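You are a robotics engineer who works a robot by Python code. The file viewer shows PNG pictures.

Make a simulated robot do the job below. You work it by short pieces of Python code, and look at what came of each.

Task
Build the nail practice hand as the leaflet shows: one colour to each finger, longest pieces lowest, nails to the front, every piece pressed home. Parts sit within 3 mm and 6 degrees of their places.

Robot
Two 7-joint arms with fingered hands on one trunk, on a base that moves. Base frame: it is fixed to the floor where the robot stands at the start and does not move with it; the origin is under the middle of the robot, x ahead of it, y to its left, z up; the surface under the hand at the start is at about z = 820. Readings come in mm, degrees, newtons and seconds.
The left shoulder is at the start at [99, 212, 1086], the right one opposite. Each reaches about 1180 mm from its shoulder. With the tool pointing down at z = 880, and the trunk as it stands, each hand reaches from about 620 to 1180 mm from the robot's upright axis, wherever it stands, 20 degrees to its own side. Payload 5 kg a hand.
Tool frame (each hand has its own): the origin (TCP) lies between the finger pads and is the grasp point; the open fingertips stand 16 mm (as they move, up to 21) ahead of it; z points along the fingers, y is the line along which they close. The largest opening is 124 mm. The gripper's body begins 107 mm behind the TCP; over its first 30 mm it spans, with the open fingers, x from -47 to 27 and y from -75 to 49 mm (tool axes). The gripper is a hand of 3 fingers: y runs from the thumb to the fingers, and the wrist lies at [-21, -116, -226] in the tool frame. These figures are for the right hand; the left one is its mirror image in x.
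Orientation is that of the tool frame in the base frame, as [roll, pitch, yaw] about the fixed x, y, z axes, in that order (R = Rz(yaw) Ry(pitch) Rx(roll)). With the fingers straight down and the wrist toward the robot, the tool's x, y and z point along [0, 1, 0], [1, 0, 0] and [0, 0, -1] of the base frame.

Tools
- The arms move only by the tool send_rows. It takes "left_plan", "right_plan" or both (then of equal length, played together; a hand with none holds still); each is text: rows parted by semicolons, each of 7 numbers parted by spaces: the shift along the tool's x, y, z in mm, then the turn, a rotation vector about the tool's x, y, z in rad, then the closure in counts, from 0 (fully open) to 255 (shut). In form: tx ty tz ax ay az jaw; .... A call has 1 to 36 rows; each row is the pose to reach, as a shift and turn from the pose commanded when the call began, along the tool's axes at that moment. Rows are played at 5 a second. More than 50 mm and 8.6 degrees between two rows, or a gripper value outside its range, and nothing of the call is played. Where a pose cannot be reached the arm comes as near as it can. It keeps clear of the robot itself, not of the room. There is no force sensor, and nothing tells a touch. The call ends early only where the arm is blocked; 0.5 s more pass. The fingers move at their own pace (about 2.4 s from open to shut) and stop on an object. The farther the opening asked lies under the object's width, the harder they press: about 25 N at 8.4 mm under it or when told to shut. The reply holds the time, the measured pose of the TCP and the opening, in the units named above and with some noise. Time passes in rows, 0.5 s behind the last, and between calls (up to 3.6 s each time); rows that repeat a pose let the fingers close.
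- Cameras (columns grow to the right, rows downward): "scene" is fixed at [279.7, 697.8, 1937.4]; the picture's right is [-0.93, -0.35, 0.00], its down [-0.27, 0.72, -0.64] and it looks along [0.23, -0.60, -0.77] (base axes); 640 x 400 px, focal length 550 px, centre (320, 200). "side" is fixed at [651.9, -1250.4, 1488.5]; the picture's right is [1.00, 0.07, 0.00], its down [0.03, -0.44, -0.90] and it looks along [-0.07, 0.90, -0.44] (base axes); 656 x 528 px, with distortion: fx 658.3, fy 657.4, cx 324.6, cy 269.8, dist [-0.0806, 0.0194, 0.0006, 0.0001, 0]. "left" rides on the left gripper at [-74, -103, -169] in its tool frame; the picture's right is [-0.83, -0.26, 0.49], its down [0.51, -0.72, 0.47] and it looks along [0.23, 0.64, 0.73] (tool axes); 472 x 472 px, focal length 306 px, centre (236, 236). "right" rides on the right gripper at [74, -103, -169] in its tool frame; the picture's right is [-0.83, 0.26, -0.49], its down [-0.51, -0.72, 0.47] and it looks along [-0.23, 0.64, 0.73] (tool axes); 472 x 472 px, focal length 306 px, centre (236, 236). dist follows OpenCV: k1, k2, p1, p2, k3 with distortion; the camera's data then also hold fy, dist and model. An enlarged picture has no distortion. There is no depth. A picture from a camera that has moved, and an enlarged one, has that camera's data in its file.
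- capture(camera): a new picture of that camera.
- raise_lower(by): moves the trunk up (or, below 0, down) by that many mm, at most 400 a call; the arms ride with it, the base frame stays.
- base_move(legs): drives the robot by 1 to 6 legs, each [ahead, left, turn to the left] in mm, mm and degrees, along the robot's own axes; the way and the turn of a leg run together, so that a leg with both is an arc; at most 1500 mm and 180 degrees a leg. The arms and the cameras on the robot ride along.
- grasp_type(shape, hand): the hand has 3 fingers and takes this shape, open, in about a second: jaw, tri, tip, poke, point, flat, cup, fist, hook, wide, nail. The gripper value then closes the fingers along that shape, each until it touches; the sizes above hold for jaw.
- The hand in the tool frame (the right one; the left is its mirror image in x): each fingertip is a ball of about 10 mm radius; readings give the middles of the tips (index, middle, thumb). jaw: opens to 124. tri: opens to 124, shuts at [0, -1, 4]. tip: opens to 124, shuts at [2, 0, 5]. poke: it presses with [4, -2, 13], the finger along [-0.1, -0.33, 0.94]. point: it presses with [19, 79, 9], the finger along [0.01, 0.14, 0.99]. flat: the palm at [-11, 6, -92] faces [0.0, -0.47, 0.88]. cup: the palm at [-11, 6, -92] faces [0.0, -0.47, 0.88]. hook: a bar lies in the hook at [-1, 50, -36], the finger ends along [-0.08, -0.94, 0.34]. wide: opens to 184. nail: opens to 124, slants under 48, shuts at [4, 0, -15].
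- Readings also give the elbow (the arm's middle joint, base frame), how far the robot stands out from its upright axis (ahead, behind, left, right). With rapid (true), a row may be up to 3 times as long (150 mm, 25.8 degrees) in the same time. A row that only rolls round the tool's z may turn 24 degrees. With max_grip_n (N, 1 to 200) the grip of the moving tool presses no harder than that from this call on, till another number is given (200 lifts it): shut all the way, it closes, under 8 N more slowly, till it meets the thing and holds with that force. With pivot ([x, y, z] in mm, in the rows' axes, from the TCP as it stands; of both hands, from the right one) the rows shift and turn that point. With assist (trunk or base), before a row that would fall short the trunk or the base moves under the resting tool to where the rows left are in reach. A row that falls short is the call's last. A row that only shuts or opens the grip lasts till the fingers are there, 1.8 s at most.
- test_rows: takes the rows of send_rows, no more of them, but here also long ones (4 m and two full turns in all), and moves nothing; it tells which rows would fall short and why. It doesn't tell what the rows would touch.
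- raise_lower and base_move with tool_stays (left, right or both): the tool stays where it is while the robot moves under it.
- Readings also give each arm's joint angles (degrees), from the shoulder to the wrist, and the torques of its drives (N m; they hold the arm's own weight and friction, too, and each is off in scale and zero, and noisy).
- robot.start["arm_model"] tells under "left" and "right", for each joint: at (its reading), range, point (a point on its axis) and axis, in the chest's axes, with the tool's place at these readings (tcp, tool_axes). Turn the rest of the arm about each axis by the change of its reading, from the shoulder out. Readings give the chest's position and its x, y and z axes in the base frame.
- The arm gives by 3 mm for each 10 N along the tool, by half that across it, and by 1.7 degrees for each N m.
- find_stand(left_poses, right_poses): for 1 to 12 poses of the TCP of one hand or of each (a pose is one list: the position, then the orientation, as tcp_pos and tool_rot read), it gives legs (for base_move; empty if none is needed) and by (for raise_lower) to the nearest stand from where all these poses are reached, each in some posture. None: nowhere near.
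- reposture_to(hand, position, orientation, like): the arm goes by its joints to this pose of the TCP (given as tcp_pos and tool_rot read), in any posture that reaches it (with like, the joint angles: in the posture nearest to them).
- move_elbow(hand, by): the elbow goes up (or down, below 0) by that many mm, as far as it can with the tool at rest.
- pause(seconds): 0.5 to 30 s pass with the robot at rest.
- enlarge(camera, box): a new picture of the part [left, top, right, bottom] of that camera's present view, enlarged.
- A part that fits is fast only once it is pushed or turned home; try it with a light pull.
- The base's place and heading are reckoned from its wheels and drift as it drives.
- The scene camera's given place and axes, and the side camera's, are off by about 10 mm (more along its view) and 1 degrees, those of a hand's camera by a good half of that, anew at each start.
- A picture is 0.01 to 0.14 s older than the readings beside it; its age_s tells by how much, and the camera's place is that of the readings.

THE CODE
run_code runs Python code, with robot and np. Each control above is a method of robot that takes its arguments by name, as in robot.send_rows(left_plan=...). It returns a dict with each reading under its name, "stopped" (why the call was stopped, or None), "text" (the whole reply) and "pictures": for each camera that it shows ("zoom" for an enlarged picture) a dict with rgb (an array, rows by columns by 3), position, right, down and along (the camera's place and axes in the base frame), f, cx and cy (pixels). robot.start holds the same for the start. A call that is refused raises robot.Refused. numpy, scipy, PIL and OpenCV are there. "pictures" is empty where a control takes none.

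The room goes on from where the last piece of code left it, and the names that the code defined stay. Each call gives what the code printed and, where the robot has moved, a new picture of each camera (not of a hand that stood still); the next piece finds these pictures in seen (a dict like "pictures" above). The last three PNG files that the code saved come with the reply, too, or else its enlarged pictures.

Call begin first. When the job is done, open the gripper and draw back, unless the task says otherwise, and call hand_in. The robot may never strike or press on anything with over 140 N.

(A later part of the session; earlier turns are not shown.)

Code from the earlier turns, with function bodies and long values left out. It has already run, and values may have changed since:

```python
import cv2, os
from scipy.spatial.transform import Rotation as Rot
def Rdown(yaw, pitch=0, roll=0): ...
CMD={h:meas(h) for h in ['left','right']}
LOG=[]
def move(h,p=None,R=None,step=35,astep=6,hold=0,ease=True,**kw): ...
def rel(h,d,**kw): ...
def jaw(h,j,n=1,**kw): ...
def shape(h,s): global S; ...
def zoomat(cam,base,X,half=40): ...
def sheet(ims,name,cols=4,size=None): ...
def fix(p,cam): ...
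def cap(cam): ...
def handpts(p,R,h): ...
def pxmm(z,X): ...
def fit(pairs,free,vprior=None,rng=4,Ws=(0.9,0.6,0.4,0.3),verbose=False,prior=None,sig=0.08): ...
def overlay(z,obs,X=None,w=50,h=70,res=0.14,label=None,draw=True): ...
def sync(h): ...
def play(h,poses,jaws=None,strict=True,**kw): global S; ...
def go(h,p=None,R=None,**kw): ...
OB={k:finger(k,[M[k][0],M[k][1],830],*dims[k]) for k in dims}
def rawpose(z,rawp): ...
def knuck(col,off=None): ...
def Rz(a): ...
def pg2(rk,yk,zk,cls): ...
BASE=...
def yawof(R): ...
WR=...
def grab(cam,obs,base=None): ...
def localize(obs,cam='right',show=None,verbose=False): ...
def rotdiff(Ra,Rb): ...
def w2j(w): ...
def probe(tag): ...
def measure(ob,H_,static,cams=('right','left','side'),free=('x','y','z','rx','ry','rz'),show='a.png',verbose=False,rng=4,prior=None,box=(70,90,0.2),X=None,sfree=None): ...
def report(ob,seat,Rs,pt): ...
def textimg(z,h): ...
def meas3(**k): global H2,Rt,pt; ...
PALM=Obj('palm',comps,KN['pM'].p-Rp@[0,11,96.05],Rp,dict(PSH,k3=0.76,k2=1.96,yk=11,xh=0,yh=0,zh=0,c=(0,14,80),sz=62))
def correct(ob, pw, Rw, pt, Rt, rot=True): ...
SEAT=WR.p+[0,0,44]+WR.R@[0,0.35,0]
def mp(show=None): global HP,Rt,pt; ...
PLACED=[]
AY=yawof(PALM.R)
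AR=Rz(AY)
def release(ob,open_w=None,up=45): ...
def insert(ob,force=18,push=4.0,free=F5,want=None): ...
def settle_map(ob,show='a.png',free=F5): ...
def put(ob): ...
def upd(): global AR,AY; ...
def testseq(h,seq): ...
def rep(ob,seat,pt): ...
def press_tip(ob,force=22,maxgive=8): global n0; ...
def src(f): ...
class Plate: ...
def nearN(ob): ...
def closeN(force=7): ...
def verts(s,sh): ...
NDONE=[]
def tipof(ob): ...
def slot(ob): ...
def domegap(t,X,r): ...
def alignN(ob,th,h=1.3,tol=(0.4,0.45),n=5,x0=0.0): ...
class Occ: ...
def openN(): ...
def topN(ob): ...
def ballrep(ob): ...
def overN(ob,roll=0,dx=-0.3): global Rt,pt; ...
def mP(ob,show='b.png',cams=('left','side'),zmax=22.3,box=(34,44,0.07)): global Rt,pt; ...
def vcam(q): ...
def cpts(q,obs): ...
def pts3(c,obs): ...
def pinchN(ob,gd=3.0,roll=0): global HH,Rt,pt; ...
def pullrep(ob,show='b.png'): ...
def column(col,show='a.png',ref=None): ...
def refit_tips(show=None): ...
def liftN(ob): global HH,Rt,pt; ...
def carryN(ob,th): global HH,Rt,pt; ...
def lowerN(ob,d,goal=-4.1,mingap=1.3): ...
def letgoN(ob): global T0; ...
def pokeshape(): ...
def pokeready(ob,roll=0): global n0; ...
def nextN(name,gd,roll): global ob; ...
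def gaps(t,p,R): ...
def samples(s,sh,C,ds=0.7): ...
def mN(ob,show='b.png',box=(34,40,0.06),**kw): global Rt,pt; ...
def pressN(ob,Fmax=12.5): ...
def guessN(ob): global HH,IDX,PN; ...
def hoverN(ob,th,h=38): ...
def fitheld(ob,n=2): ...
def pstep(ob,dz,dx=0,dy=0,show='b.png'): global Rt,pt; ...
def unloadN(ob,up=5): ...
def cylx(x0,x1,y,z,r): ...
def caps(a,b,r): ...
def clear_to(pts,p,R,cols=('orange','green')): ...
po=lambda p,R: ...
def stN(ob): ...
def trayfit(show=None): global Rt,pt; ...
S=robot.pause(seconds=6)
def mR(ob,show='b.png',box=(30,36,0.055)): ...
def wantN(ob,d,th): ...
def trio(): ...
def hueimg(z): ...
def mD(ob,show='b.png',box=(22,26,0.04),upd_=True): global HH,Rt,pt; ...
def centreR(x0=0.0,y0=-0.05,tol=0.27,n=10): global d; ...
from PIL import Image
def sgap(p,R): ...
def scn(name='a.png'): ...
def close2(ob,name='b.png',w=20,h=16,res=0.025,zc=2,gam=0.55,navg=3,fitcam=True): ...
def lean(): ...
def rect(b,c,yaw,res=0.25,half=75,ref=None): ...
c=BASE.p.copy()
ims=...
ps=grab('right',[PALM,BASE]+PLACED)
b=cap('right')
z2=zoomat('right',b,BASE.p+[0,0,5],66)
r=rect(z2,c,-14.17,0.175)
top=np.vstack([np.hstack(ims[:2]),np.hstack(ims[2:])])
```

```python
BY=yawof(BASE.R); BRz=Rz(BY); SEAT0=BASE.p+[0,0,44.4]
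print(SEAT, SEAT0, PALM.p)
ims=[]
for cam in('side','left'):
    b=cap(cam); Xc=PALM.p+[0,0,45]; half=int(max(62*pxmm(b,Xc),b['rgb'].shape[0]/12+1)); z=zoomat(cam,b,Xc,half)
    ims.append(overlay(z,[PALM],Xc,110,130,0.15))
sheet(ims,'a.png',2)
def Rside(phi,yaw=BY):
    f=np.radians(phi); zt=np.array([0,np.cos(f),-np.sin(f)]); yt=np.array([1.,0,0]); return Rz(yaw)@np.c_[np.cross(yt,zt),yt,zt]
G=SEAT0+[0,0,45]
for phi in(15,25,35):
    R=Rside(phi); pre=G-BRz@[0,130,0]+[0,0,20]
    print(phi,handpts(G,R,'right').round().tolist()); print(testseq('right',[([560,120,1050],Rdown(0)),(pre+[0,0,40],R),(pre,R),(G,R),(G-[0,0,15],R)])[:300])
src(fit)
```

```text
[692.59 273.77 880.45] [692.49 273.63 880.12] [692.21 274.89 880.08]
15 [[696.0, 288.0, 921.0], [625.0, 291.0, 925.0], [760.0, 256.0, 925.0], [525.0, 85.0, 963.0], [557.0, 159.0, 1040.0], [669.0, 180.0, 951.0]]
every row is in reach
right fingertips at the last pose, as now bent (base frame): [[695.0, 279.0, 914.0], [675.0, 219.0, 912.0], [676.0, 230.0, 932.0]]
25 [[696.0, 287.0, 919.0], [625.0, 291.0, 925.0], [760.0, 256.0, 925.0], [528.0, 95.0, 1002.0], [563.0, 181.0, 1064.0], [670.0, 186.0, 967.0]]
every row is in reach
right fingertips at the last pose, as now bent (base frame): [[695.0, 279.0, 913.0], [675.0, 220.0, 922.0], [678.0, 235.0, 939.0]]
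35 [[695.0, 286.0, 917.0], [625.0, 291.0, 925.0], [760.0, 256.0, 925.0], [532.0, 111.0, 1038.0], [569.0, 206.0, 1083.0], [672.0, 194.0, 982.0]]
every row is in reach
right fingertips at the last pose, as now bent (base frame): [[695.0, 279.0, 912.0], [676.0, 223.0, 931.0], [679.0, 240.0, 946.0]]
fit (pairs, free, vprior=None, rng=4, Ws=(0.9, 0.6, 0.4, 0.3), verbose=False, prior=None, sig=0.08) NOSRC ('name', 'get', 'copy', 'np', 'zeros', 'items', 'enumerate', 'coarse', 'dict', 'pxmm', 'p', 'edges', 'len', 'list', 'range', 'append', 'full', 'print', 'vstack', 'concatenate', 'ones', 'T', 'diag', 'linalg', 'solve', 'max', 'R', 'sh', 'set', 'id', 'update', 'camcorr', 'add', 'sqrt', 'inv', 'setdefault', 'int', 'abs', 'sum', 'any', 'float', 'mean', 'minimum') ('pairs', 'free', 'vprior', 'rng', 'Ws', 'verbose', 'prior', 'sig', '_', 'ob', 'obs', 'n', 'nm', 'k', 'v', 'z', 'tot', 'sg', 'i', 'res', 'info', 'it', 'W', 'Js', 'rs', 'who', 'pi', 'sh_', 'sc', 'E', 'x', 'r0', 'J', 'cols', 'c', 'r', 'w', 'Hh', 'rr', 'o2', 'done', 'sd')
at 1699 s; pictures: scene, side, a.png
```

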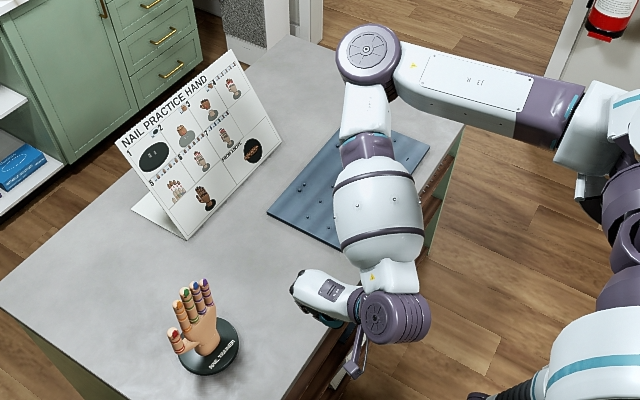

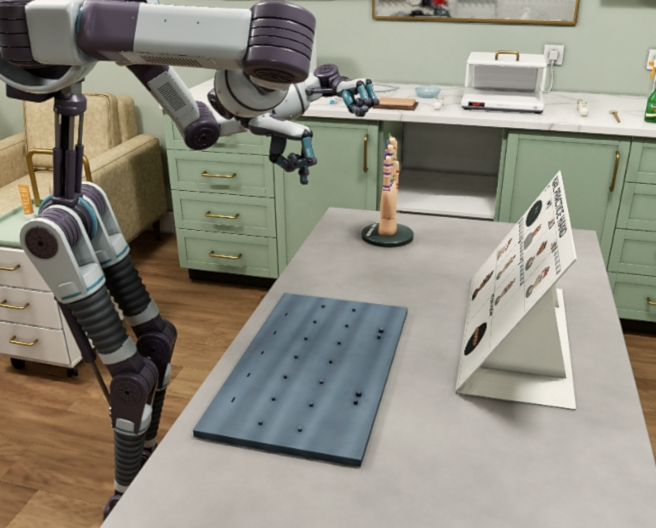

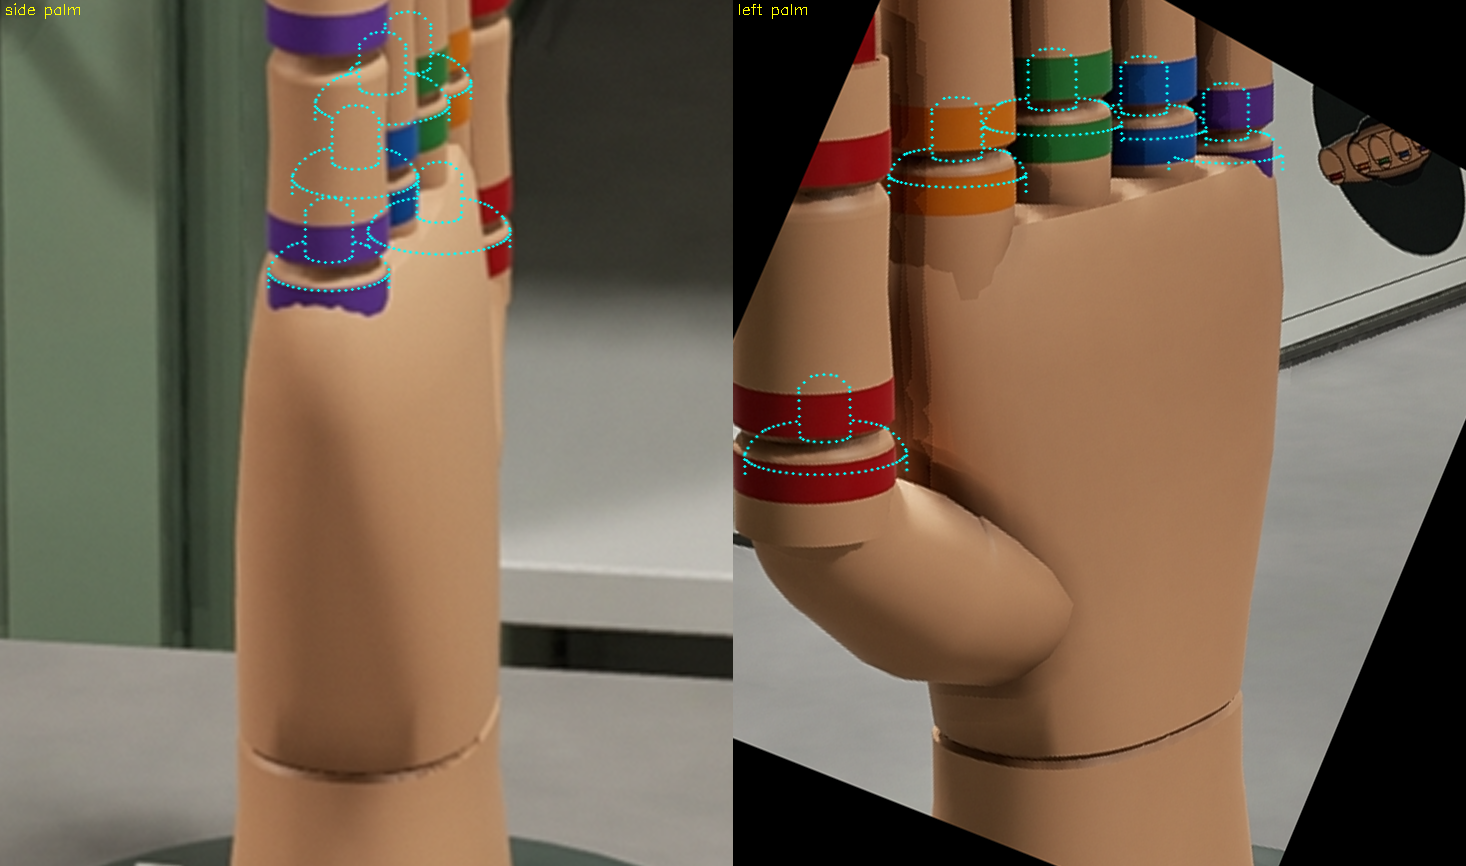

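```python
for n_ in NDONE:
    s_,Rs_=slot(n_); n_.p=s_+Rs_@[0,0,-4.05]; n_.R=Rs_.copy()
CL=[PALM]+PLACED; CLN=CL+NDONE
CALC={}
def axes(z): return np.c_[z['right'],z['down'],z['along']]
def calib_cl():
    for cam in('left','side','scene'):
        b=cap(cam); p0=b['position'].copy(); A0=axes(b).copy(); ps=grab(cam,CL+[BASE],b)
        fit(ps,{},{b['view']:{'left':(2.5,0.2),'side':(0.5,0.005),'scene':(2.5,0.01)}[cam]},rng=2.5); z=ps[0][0]
        b2=cap(cam); z0=grab(cam,[ps[0][1]],b2)[0][0]
        CALC[cam]=(z['position']-z0['position'],axes(z)@axes(z0).T); print(cam,CALC[cam][0],rotdiff(CALC[cam][1],np.eye(3)))
def applyc(z,cam):
    dp,D=CALC[cam]; z['position']=z['position']+dp
    for a in('right','down','along'): z[a]=D@z[a]
def cluster(show=None,cams=('left','side','scene'),rng=2.5,tag=''):
    global CLP
    obs=[OB[k] for k in('red1','red3','orange1','orange2','orange3','green2','green3','blue2','blue3','purple1','purple2','purple3')]; ps=[]
    B_=BASE.copy()
    for cam in cams:
        q=grab(cam,obs+[BASE]); done=set()
        for z,o_ in q:
            if id(z) not in done: applyc(z,cam); done.add(id(z))
        ps+=q
    for it in range(2):
        cp={o_.name:o_.copy() for o_ in obs}; cp['base']=B_
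        res=fit([(z,cp[o_.name]) for z,o_ in ps],{k:['x','y','z'] for k in cp},{},rng=rng if it==0 else 1.0,prior={k:dict(x=3,y=3,z=3) for k in cp})
        c0=PALM.p.copy(); A=[];r=[];w=[]
        for o_ in obs:
            q=o_.p-c0; sd=np.array([res['sd'][o_.name,k] for k in'xyz']); A.append(np.c_[np.eye(3),np.array([[0,q[2],-q[1]],[-q[2],0,q[0]],[q[1],-q[0],0]])]); r.append(cp[o_.name].p-o_.p); w.append(np.ones(3)/np.hypot(sd.max(),0.05))
        A=np.vstack(A); r=np.concatenate(r); w0=np.concatenate(w); w=w0.copy()
        for k in range(6):
            x=np.linalg.lstsq(A*w[:,None],r*w,rcond=None)[0]; e=r-A@x; w=w0/np.sqrt(1+(e/0.12)**2)
        D=Rot.from_rotvec(x[3:]).as_matrix()
        for o_ in CLN: o_.p=c0+x[:3]+D@(o_.p-c0); o_.R=D@o_.R
    ax=BRz.T@PALM.R@[0,0,1]
    print(tag,' palm-seat',BRz.T@(PALM.p-SEAT),'tilt',np.degrees(ax[:2]),'yaw %.2f'%(yawof(PALM.R)-BY),'| base moved',BRz.T@(B_.p-BASE.p),'res %.2f'%np.median(np.abs(e)))
    if show:
        ims=[]
        for cam in ('left','scene'):
            b=cap(cam); Xc=BASE.p+[0,0,45]; half=int(max(62*pxmm(b,Xc),b['rgb'].shape[0]/12+1)); z=zoomat(cam,b,Xc,half); applyc(z,cam); ims.append(overlay(z,[BASE],Xc,110,125,0.15))
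        sheet(ims,show,2)
calib_cl(); cluster(); cluster()
go('right',[560,120,1060],Rdown(0),step=25)
shape('right','jaw'); jaw('right',0,6,max_grip_n=200); print(S['right_fingertips'])
cluster()
```

```text
left [-0.59 -0.29 -1.79] [-0.01 -0.07 -0.11]
side [ 0.06 -0.52  0.01] [-0.  0.  0.]
scene [ 0.07 -0.5  -2.47] [ 0.01 -0.02 -0.  ]
  palm-seat [-0.73  1.04 -0.37] tilt [ 0.32 -0.03] yaw 2.52 | base moved [ 0.02 -0.03  0.03] res 0.02
  palm-seat [-0.72  1.03 -0.37] tilt [ 0.31 -0.03] yaw 2.52 | base moved [ 0.01 -0.02  0.03] res 0.02
[[7.7, 71.3, 3.5], [-15.8, 71.7, 4.2], [-0.4, -71.5, 2.1]]
  palm-seat [-0.78  0.99 -0.39] tilt [ 0.34 -0.02] yaw 2.51 | base moved [-0.06 -0.03  0.08] res 0.02
at 1705 s; pictures: scene, right, side, 8790_zoom.png, 8791_zoom.png, 8792_zoom.png
```

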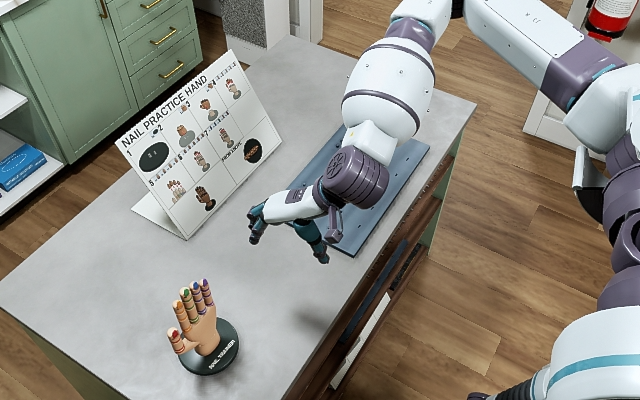

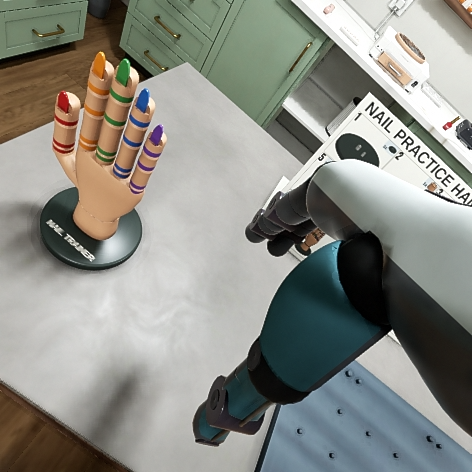

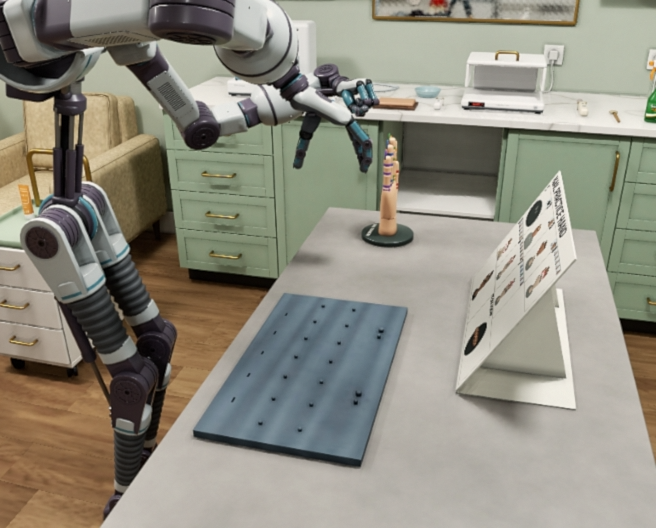

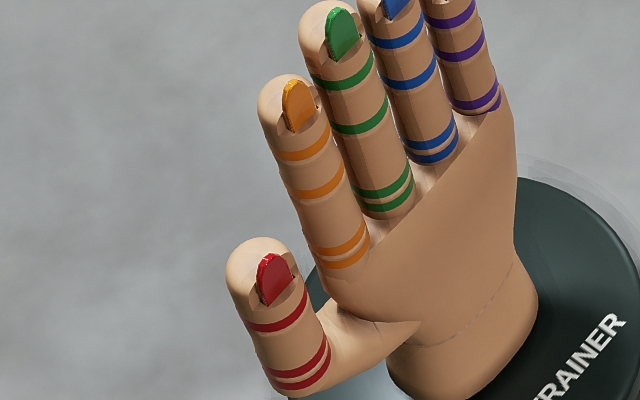

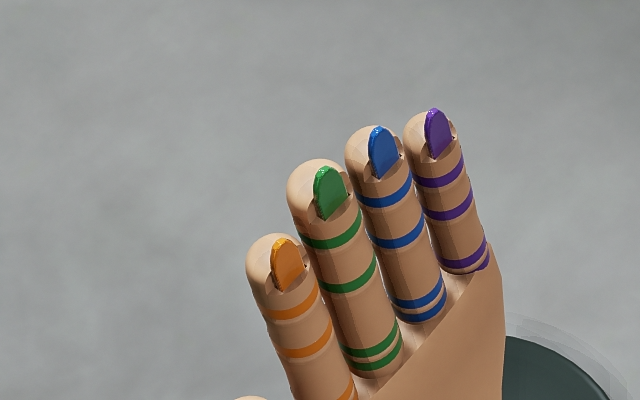

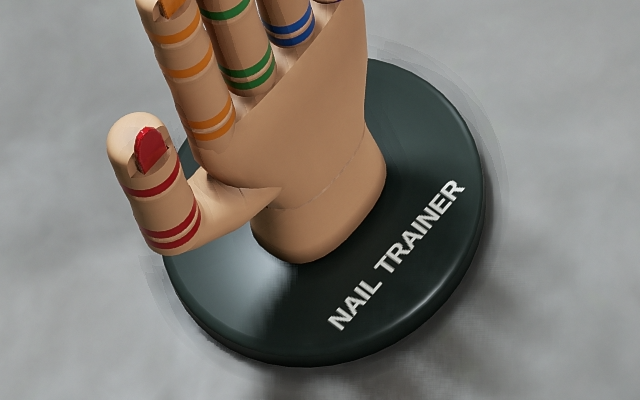

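```python
upd(); RG=Rside(25,AY); G=PALM.p+AR@[0,-3,50]
jaw('right',w2j(66),5)
pre=G-AR@[0,125,0]
go('right',pre+[0,0,70],RG,step=20,astep=6,hold=1)
go('right',pre+[0,0,8],RG,step=15,hold=3)
pt,Rt=localize([BASE,PALM]+[OB[k] for k in('red1','red3','orange2','green2','purple1','purple3')]); print(AR.T@(pt-G),rotdiff(Rt,RG),pt-CMD['right'][0],S['right_grip_width'],S['right_fingertips'],S['right_elbow'])
cluster(show='a.png')
```

```text
[  -1.21 -126.68    7.81] [-0.25  0.18 -0.  ] [-1.34 -1.41 -0.08] 65.2 [[8.1, 43.1, 4.6], [-15.3, 42.6, 5.0], [0.2, -43.4, 3.6]] [261.6, -382.8, 1132.7]
  palm-seat [-0.75  1.04 -0.34] tilt [ 0.32 -0.03] yaw 2.53 | base moved [ 0.3  -0.21 -0.23] res 0.02
at 1714 s; pictures: scene, right, side, a.png
```

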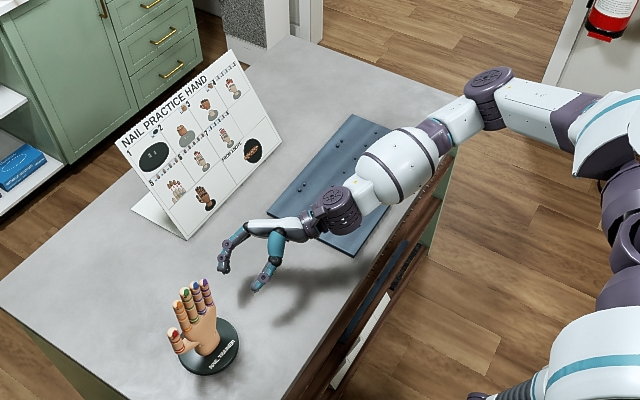

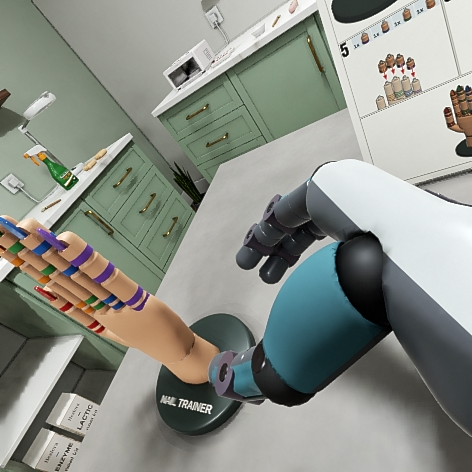

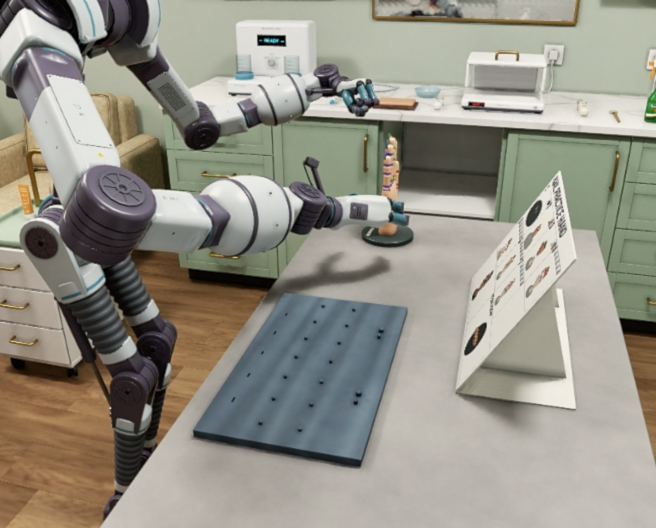

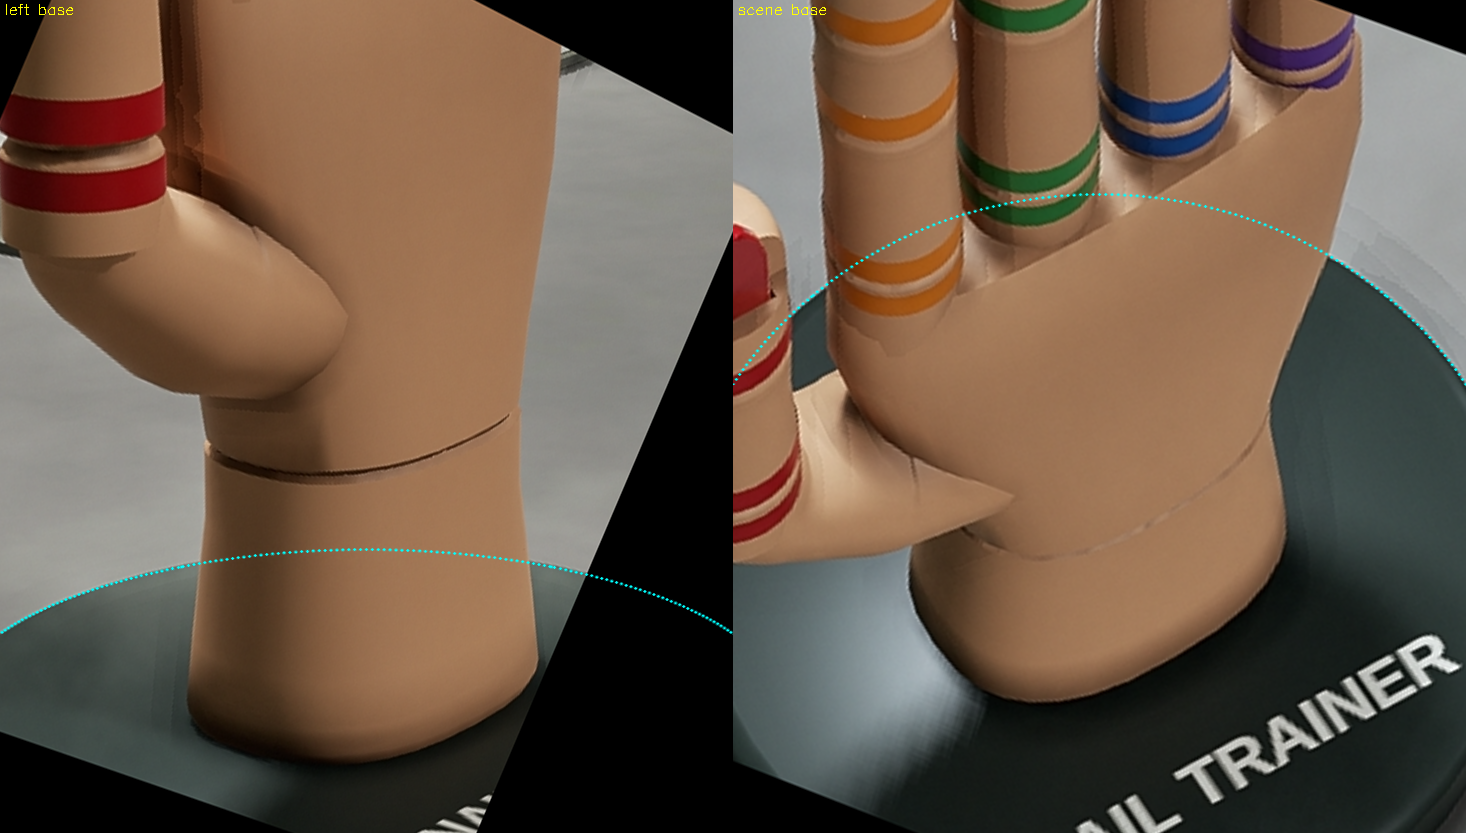

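```python
LOC=[BASE,PALM]+[OB[k] for k in('red1','red3','orange1','orange2','green1','green2','blue1','purple1','purple2')]
def loc(tag=''):
    global pt,Rt
    pt,Rt=localize(LOC); print(tag,' tcp-G',AR.T@(pt-G),rotdiff(Rt,RG),'true-cmd',BRz.T@(pt-CMD['right'][0]),'w',S['right_grip_width'],S['right_fingertips'])
e=CMD['right'][0]-pt
move('right',G+e-AR@[0,45,0],step=12,hold=2); loc()
e=CMD['right'][0]-pt
move('right',G+e-AR@[0,18,0],step=8,hold=3); loc()
def wide(name='b.png',Xc=None,r=85):
    ims=[]
    for cam in('left','scene'):
        b=cap(cam); X_=PALM.p+[0,0,70] if Xc is None else Xc; half=int(max(r*1.2*pxmm(b,X_),b['rgb'].shape[0]/12+1)); z=zoomat(cam,b,X_,half); z['rgb']=(255*(z['rgb']/255.)**0.75).astype(np.uint8); ims.append(overlay(z,[],X_,2*r,2*r,2*r/850))
    sheet(ims,name,2)
wide()
```

```text
tcp-G [  0.24 -45.37   0.45] [-0.29  0.19 -0.03] true-cmd [-0.7  -2.05  0.37] w 65.2 [[8.1, 43.1, 4.6], [-15.3, 42.6, 5.0], [0.2, -43.4, 3.6]]
  tcp-G [ -0.12 -17.82   0.1 ] [-0.33  0.25 -0.05] true-cmd [-0.83 -1.87  0.47] w 65.2 [[8.1, 43.1, 4.6], [-15.3, 42.6, 5.0], [0.2, -43.4, 3.6]]
at 1718 s; pictures: scene, right, side, b.png
```

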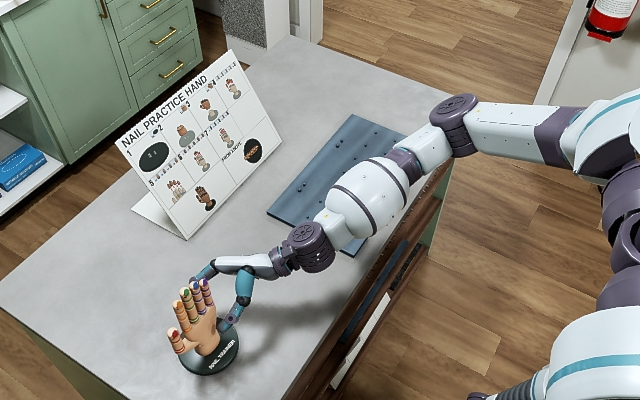

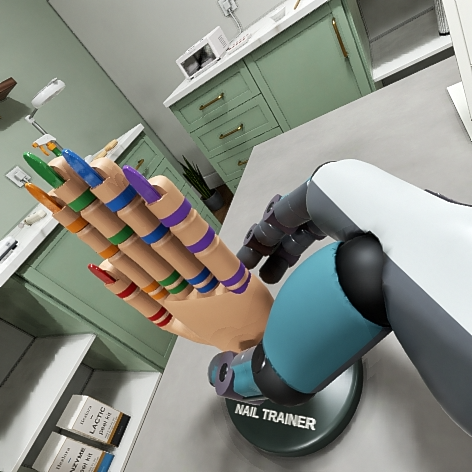

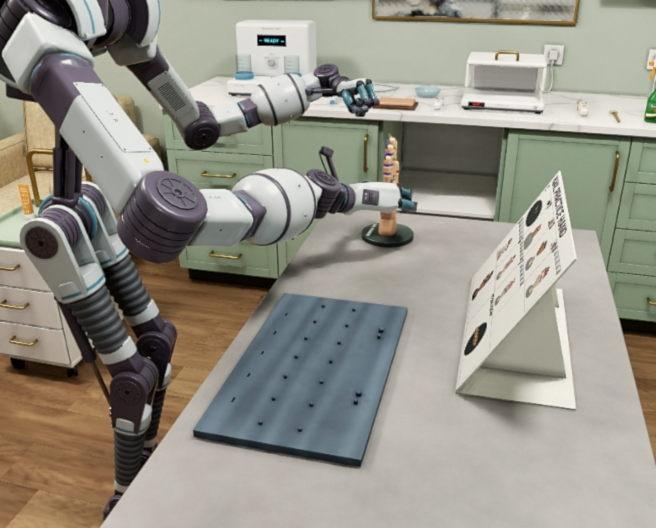

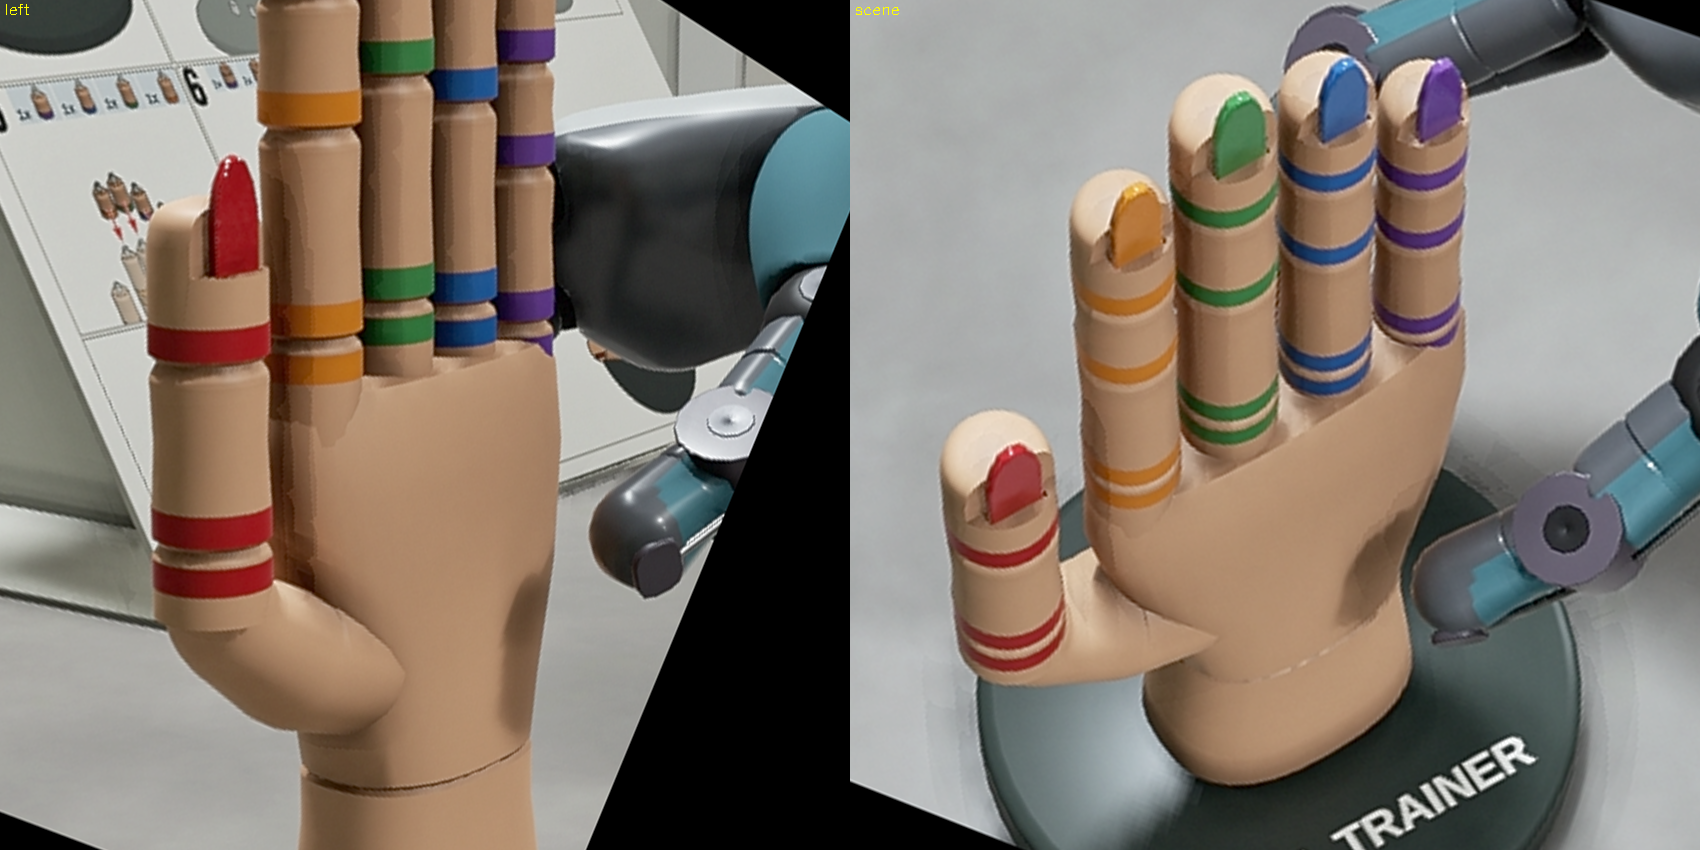

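```python
e=CMD['right'][0]-pt
move('right',G+e,step=6,hold=3); loc()
play('right',[CMD['right']]*5,[w2j(w) for w in(58,50,44,40,40)]); print(S['right_grip_width']); cluster(tag='open')
play('right',[CMD['right']]*8,[w2j(w) for w in(36.5,33,29.5,26,22,22,22,22)],max_grip_n=8); loc(); cluster(show='a.png',tag='8N')
```

```text
tcp-G [ 0.02  0.14 -0.28] [-0.34  0.27 -0.06] true-cmd [-0.81 -1.73  0.2 ] w 65.2 [[8.1, 43.1, 4.6], [-15.3, 42.6, 5.0], [0.2, -43.4, 3.6]]
39.3
open  palm-seat [-0.79  1.   -0.38] tilt [ 0.34 -0.03] yaw 2.52 | base moved [ 0.05 -0.13  0.07] res 0.02
  tcp-G [-0.97  0.58 -0.51] [-0.42 -0.07  0.05] true-cmd [-1.82 -1.34 -0.03] w 30.0 [[7.9, 23.0, 4.4], [-15.9, 26.0, 3.8], [0.1, -23.2, 3.5]]
8N  palm-seat [-0.46  1.01 -0.17] tilt [ 0.76 -0.06] yaw 2.43 | base moved [ 0.1  -0.16  0.06] res 0.02
at 1725 s; pictures: scene, right, side, a.png
```

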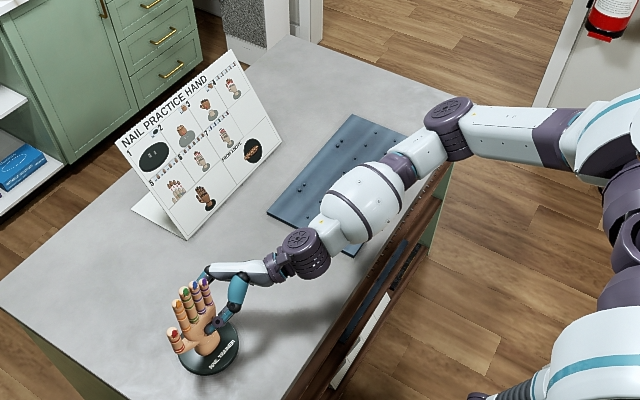

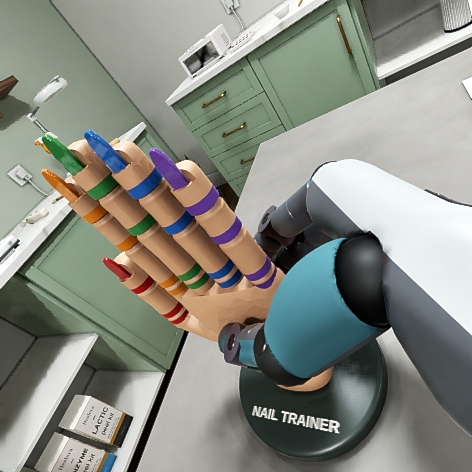

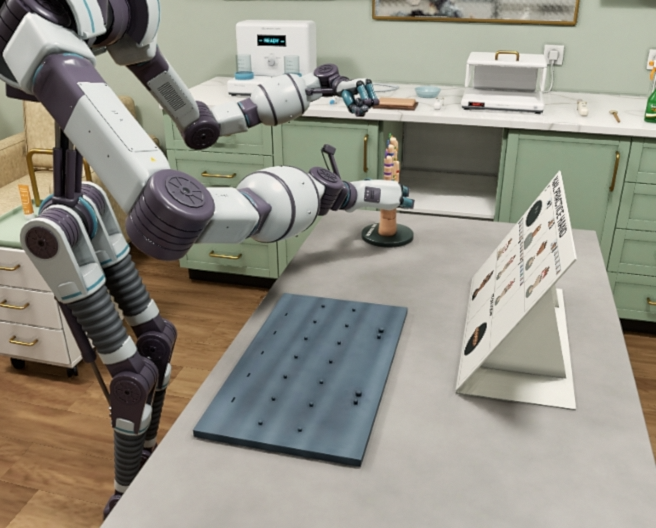

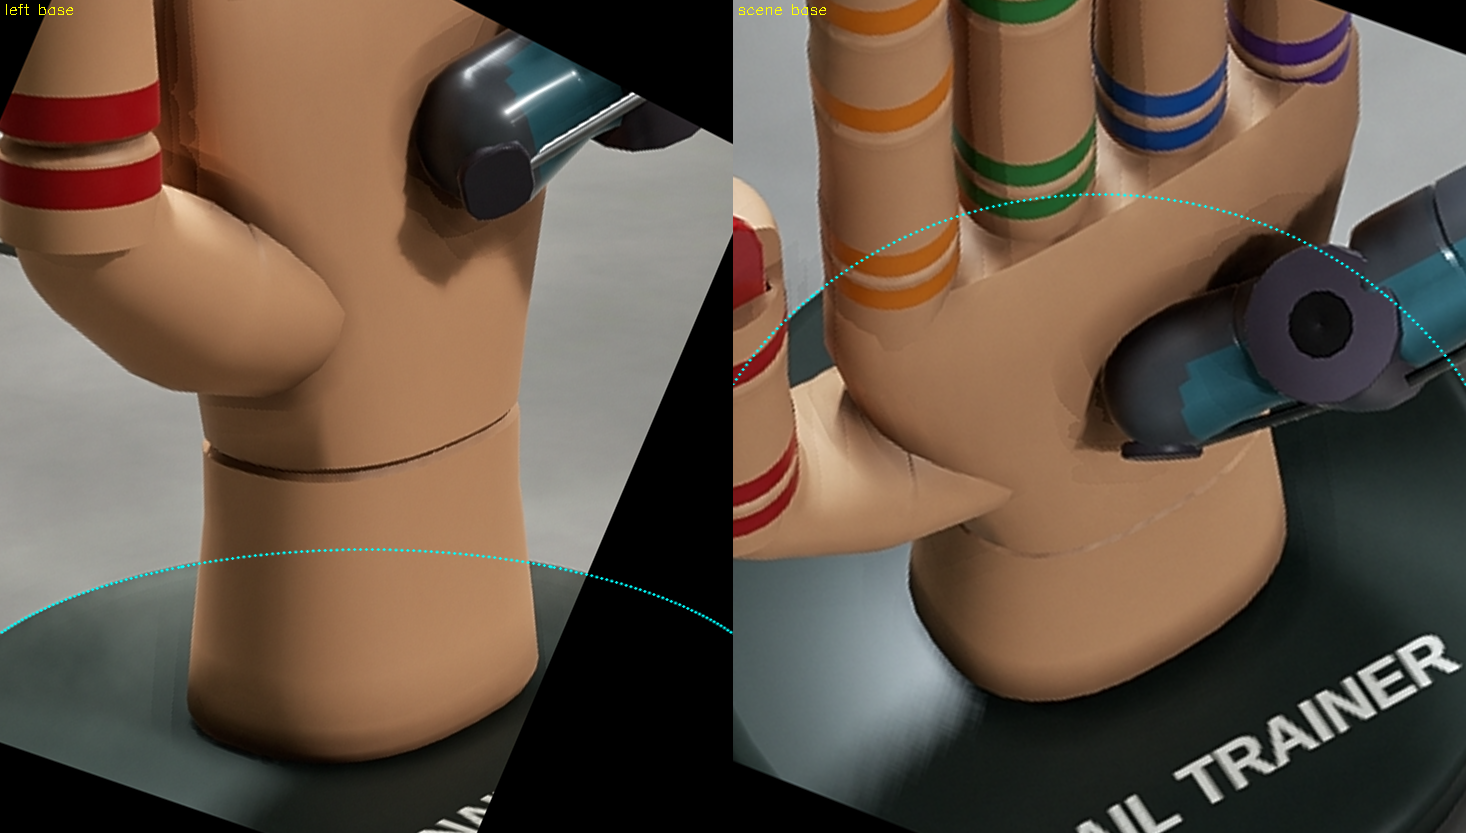

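```python
loc('before')
rel('right',[0,0,2.5],step=1.3,ease=False,hold=3); cluster(show='a.png',tag='pull'); loc('pull')
```

```text
before  tcp-G [-0.29  0.37 -0.18] [-0.33  0.26 -0.04] true-cmd [-1.14 -1.52  0.3 ] w 30.0 [[7.9, 23.0, 4.4], [-15.9, 26.0, 3.8], [0.1, -23.2, 3.5]]
pull  palm-seat [-0.32  0.78 -0.06] tilt [1.08 0.04] yaw 2.78 | base moved [ 0.14 -0.17  0.04] res 0.02
pull  tcp-G [-0.09  0.56  1.18] [-0.34  0.31 -0.09] true-cmd [-0.95 -1.31 -0.85] w 29.8 [[7.9, 23.0, 4.4], [-15.9, 26.0, 3.8], [-1.2, -22.9, 3.0]]
at 1726 s; pictures: scene, side, a.png
```

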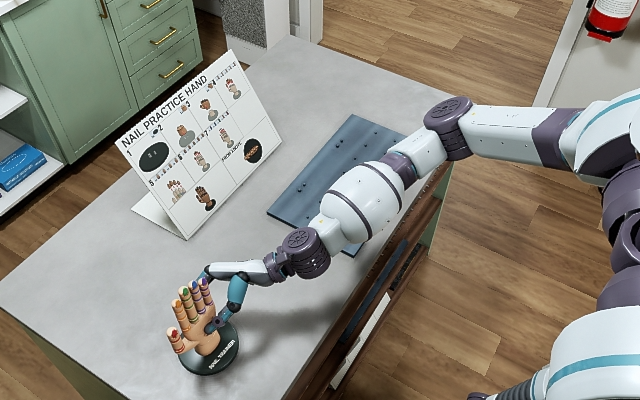

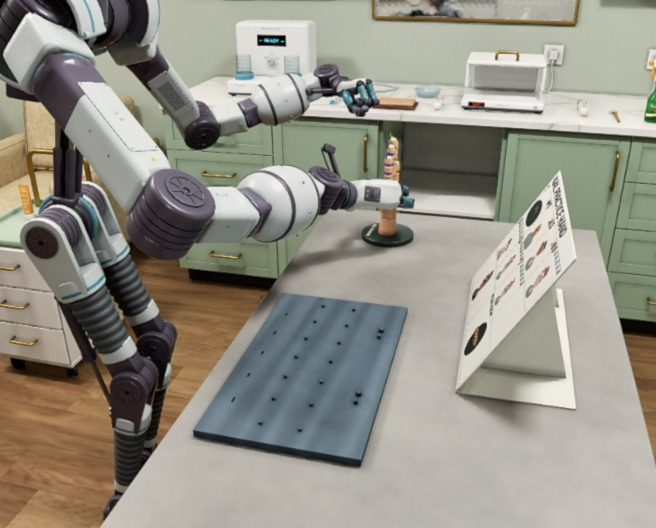

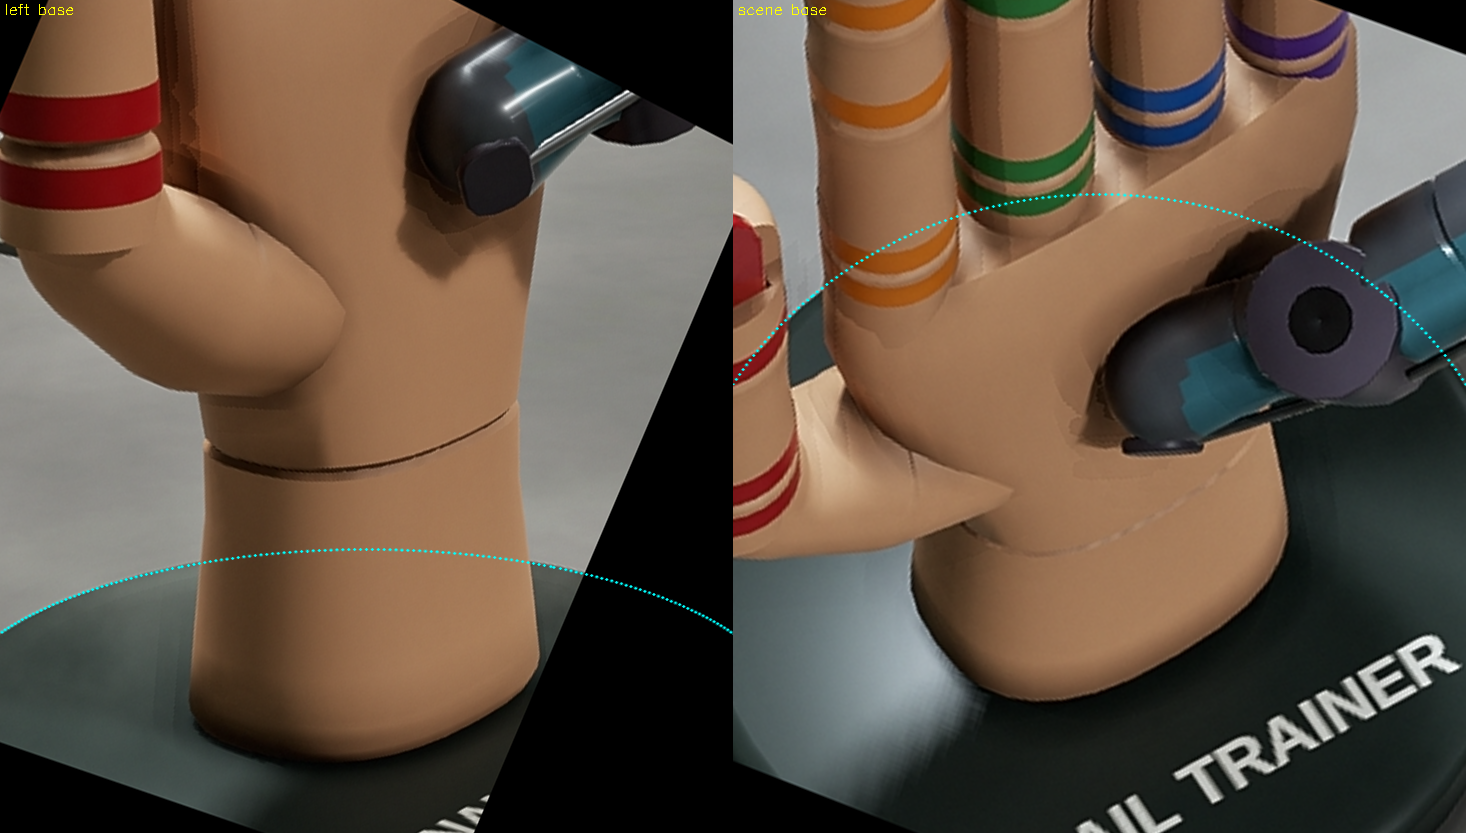

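```python
rel('right',[0,0,2.2],step=1.2,ease=False,hold=3); cluster(show='a.png',tag='pull'); loc('pull'); print(S['right_joint torques'],LOG[-2]['right_joint torques'],LOG[-3]['right_joint torques'],LOG[-4]['right_joint torques'])
```

```text
pull  palm-seat [-0.1   0.7   1.16] tilt [1.43 0.49] yaw 2.67 | base moved [ 0.14 -0.16  0.03] res 0.02
pull  tcp-G [0.45 0.89 2.86] [-0.38  0.24 -0.08] true-cmd [-0.42 -0.97 -1.37] w 29.1 [[7.9, 23.0, 4.4], [-16.2, 25.2, 3.9], [-1.3, -22.0, 3.0]]
[40.25, 2.12, 21.85, 9.56, -0.89, 1.46, 0.27] [40.79, 2.05, 22.02, 9.44, -0.96, 1.23, 0.18] [38.74, 3.89, 19.74, 7.57, -0.62, 0.66, 0.07] [38.41, 2.86, 19.28, 8.21, -0.59, 0.98, 0.01]
at 1727 s; pictures: scene, side, a.png
```

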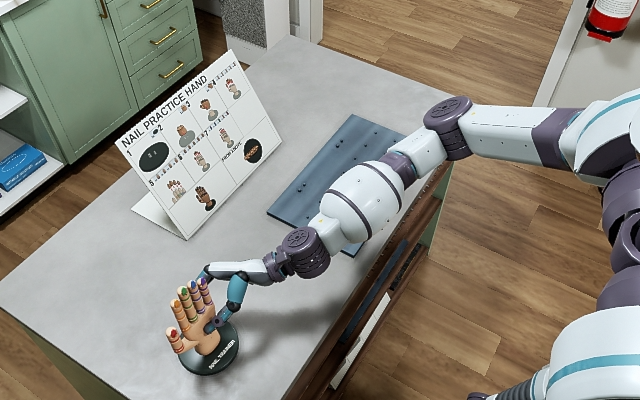

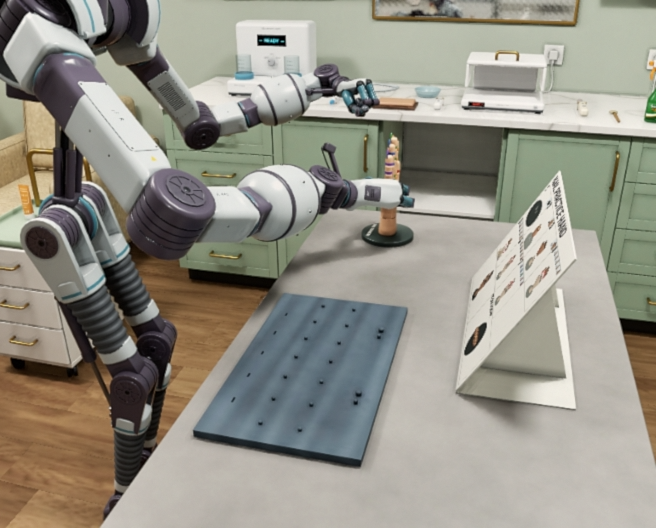

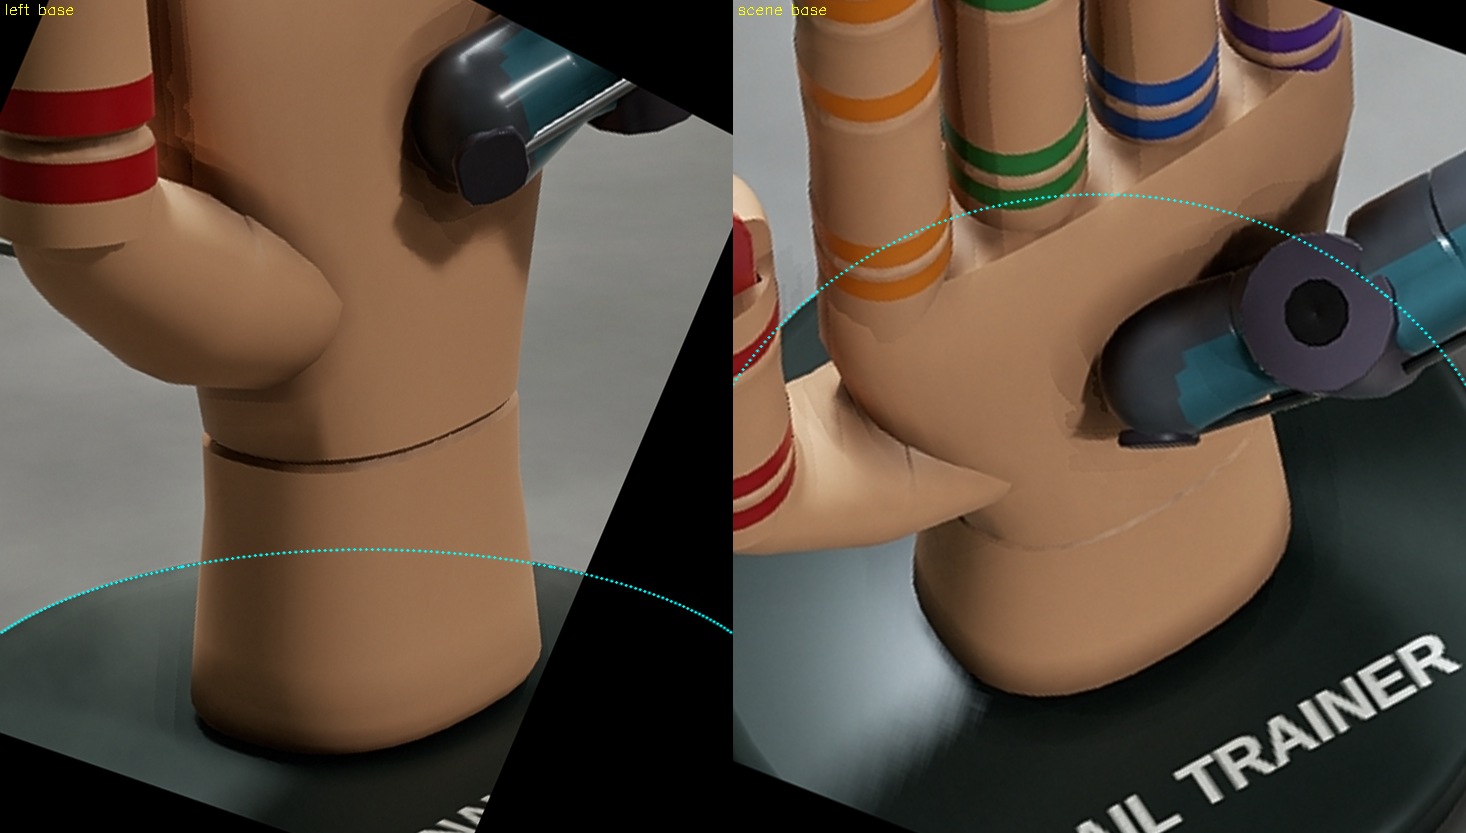

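```python
play('right',[CMD['right']]*6,[w2j(w) for w in(18,14,10,10,10,10)],max_grip_n=25); cluster(tag='25N'); loc()
def square(h,gain=1.0):
    Rw=BRz@Rot.from_euler('y',0.2,degrees=True).as_matrix(); pc,Rc_=correct(PALM,SEAT+[0,0,h],Rw,pt,Rt)
    return pc,Rc_
pc,Rc_=square(1.3); print(pc-CMD['right'][0],rotdiff(Rc_,CMD['right'][1]))
move('right',pc,Rc_,step=1,astep=0.7,hold=3); cluster(tag='sq',rng=4); cluster(tag='sq',show='a.png'); loc()
```

```text
25N  palm-seat [-0.19  0.76  1.38] tilt [1.34 0.61] yaw 2.72 | base moved [ 0.17 -0.18  0.04] res 0.02
  tcp-G [0.39 0.88 2.68] [-0.39  0.22 -0.06] true-cmd [-0.48 -0.98 -1.55] w 27.2 [[8.7, 22.4, 4.3], [-15.3, 24.3, 3.9], [0.4, -21.0, 3.2]]
[-1.21 -0.97 -0.11] [ 0.27 -1.26 -2.73]
sq  palm-seat [-0.73 -0.08  1.96] tilt [ 0.59 -0.61] yaw 0.11 | base moved [ 0.2  -0.18  0.03] res 0.02
sq  palm-seat [-0.74 -0.09  1.96] tilt [ 0.59 -0.61] yaw 0.10 | base moved [ 0.19 -0.17  0.01] res 0.02
  tcp-G [-1.08 -1.09  3.16] [ 0.29 -1.25 -2.68] true-cmd [-0.92 -1.78 -0.95] w 27.0 [[8.7, 22.4, 4.3], [-15.3, 24.3, 3.9], [0.4, -21.0, 3.2]]
at 1731 s; pictures: scene, side, a.png
```

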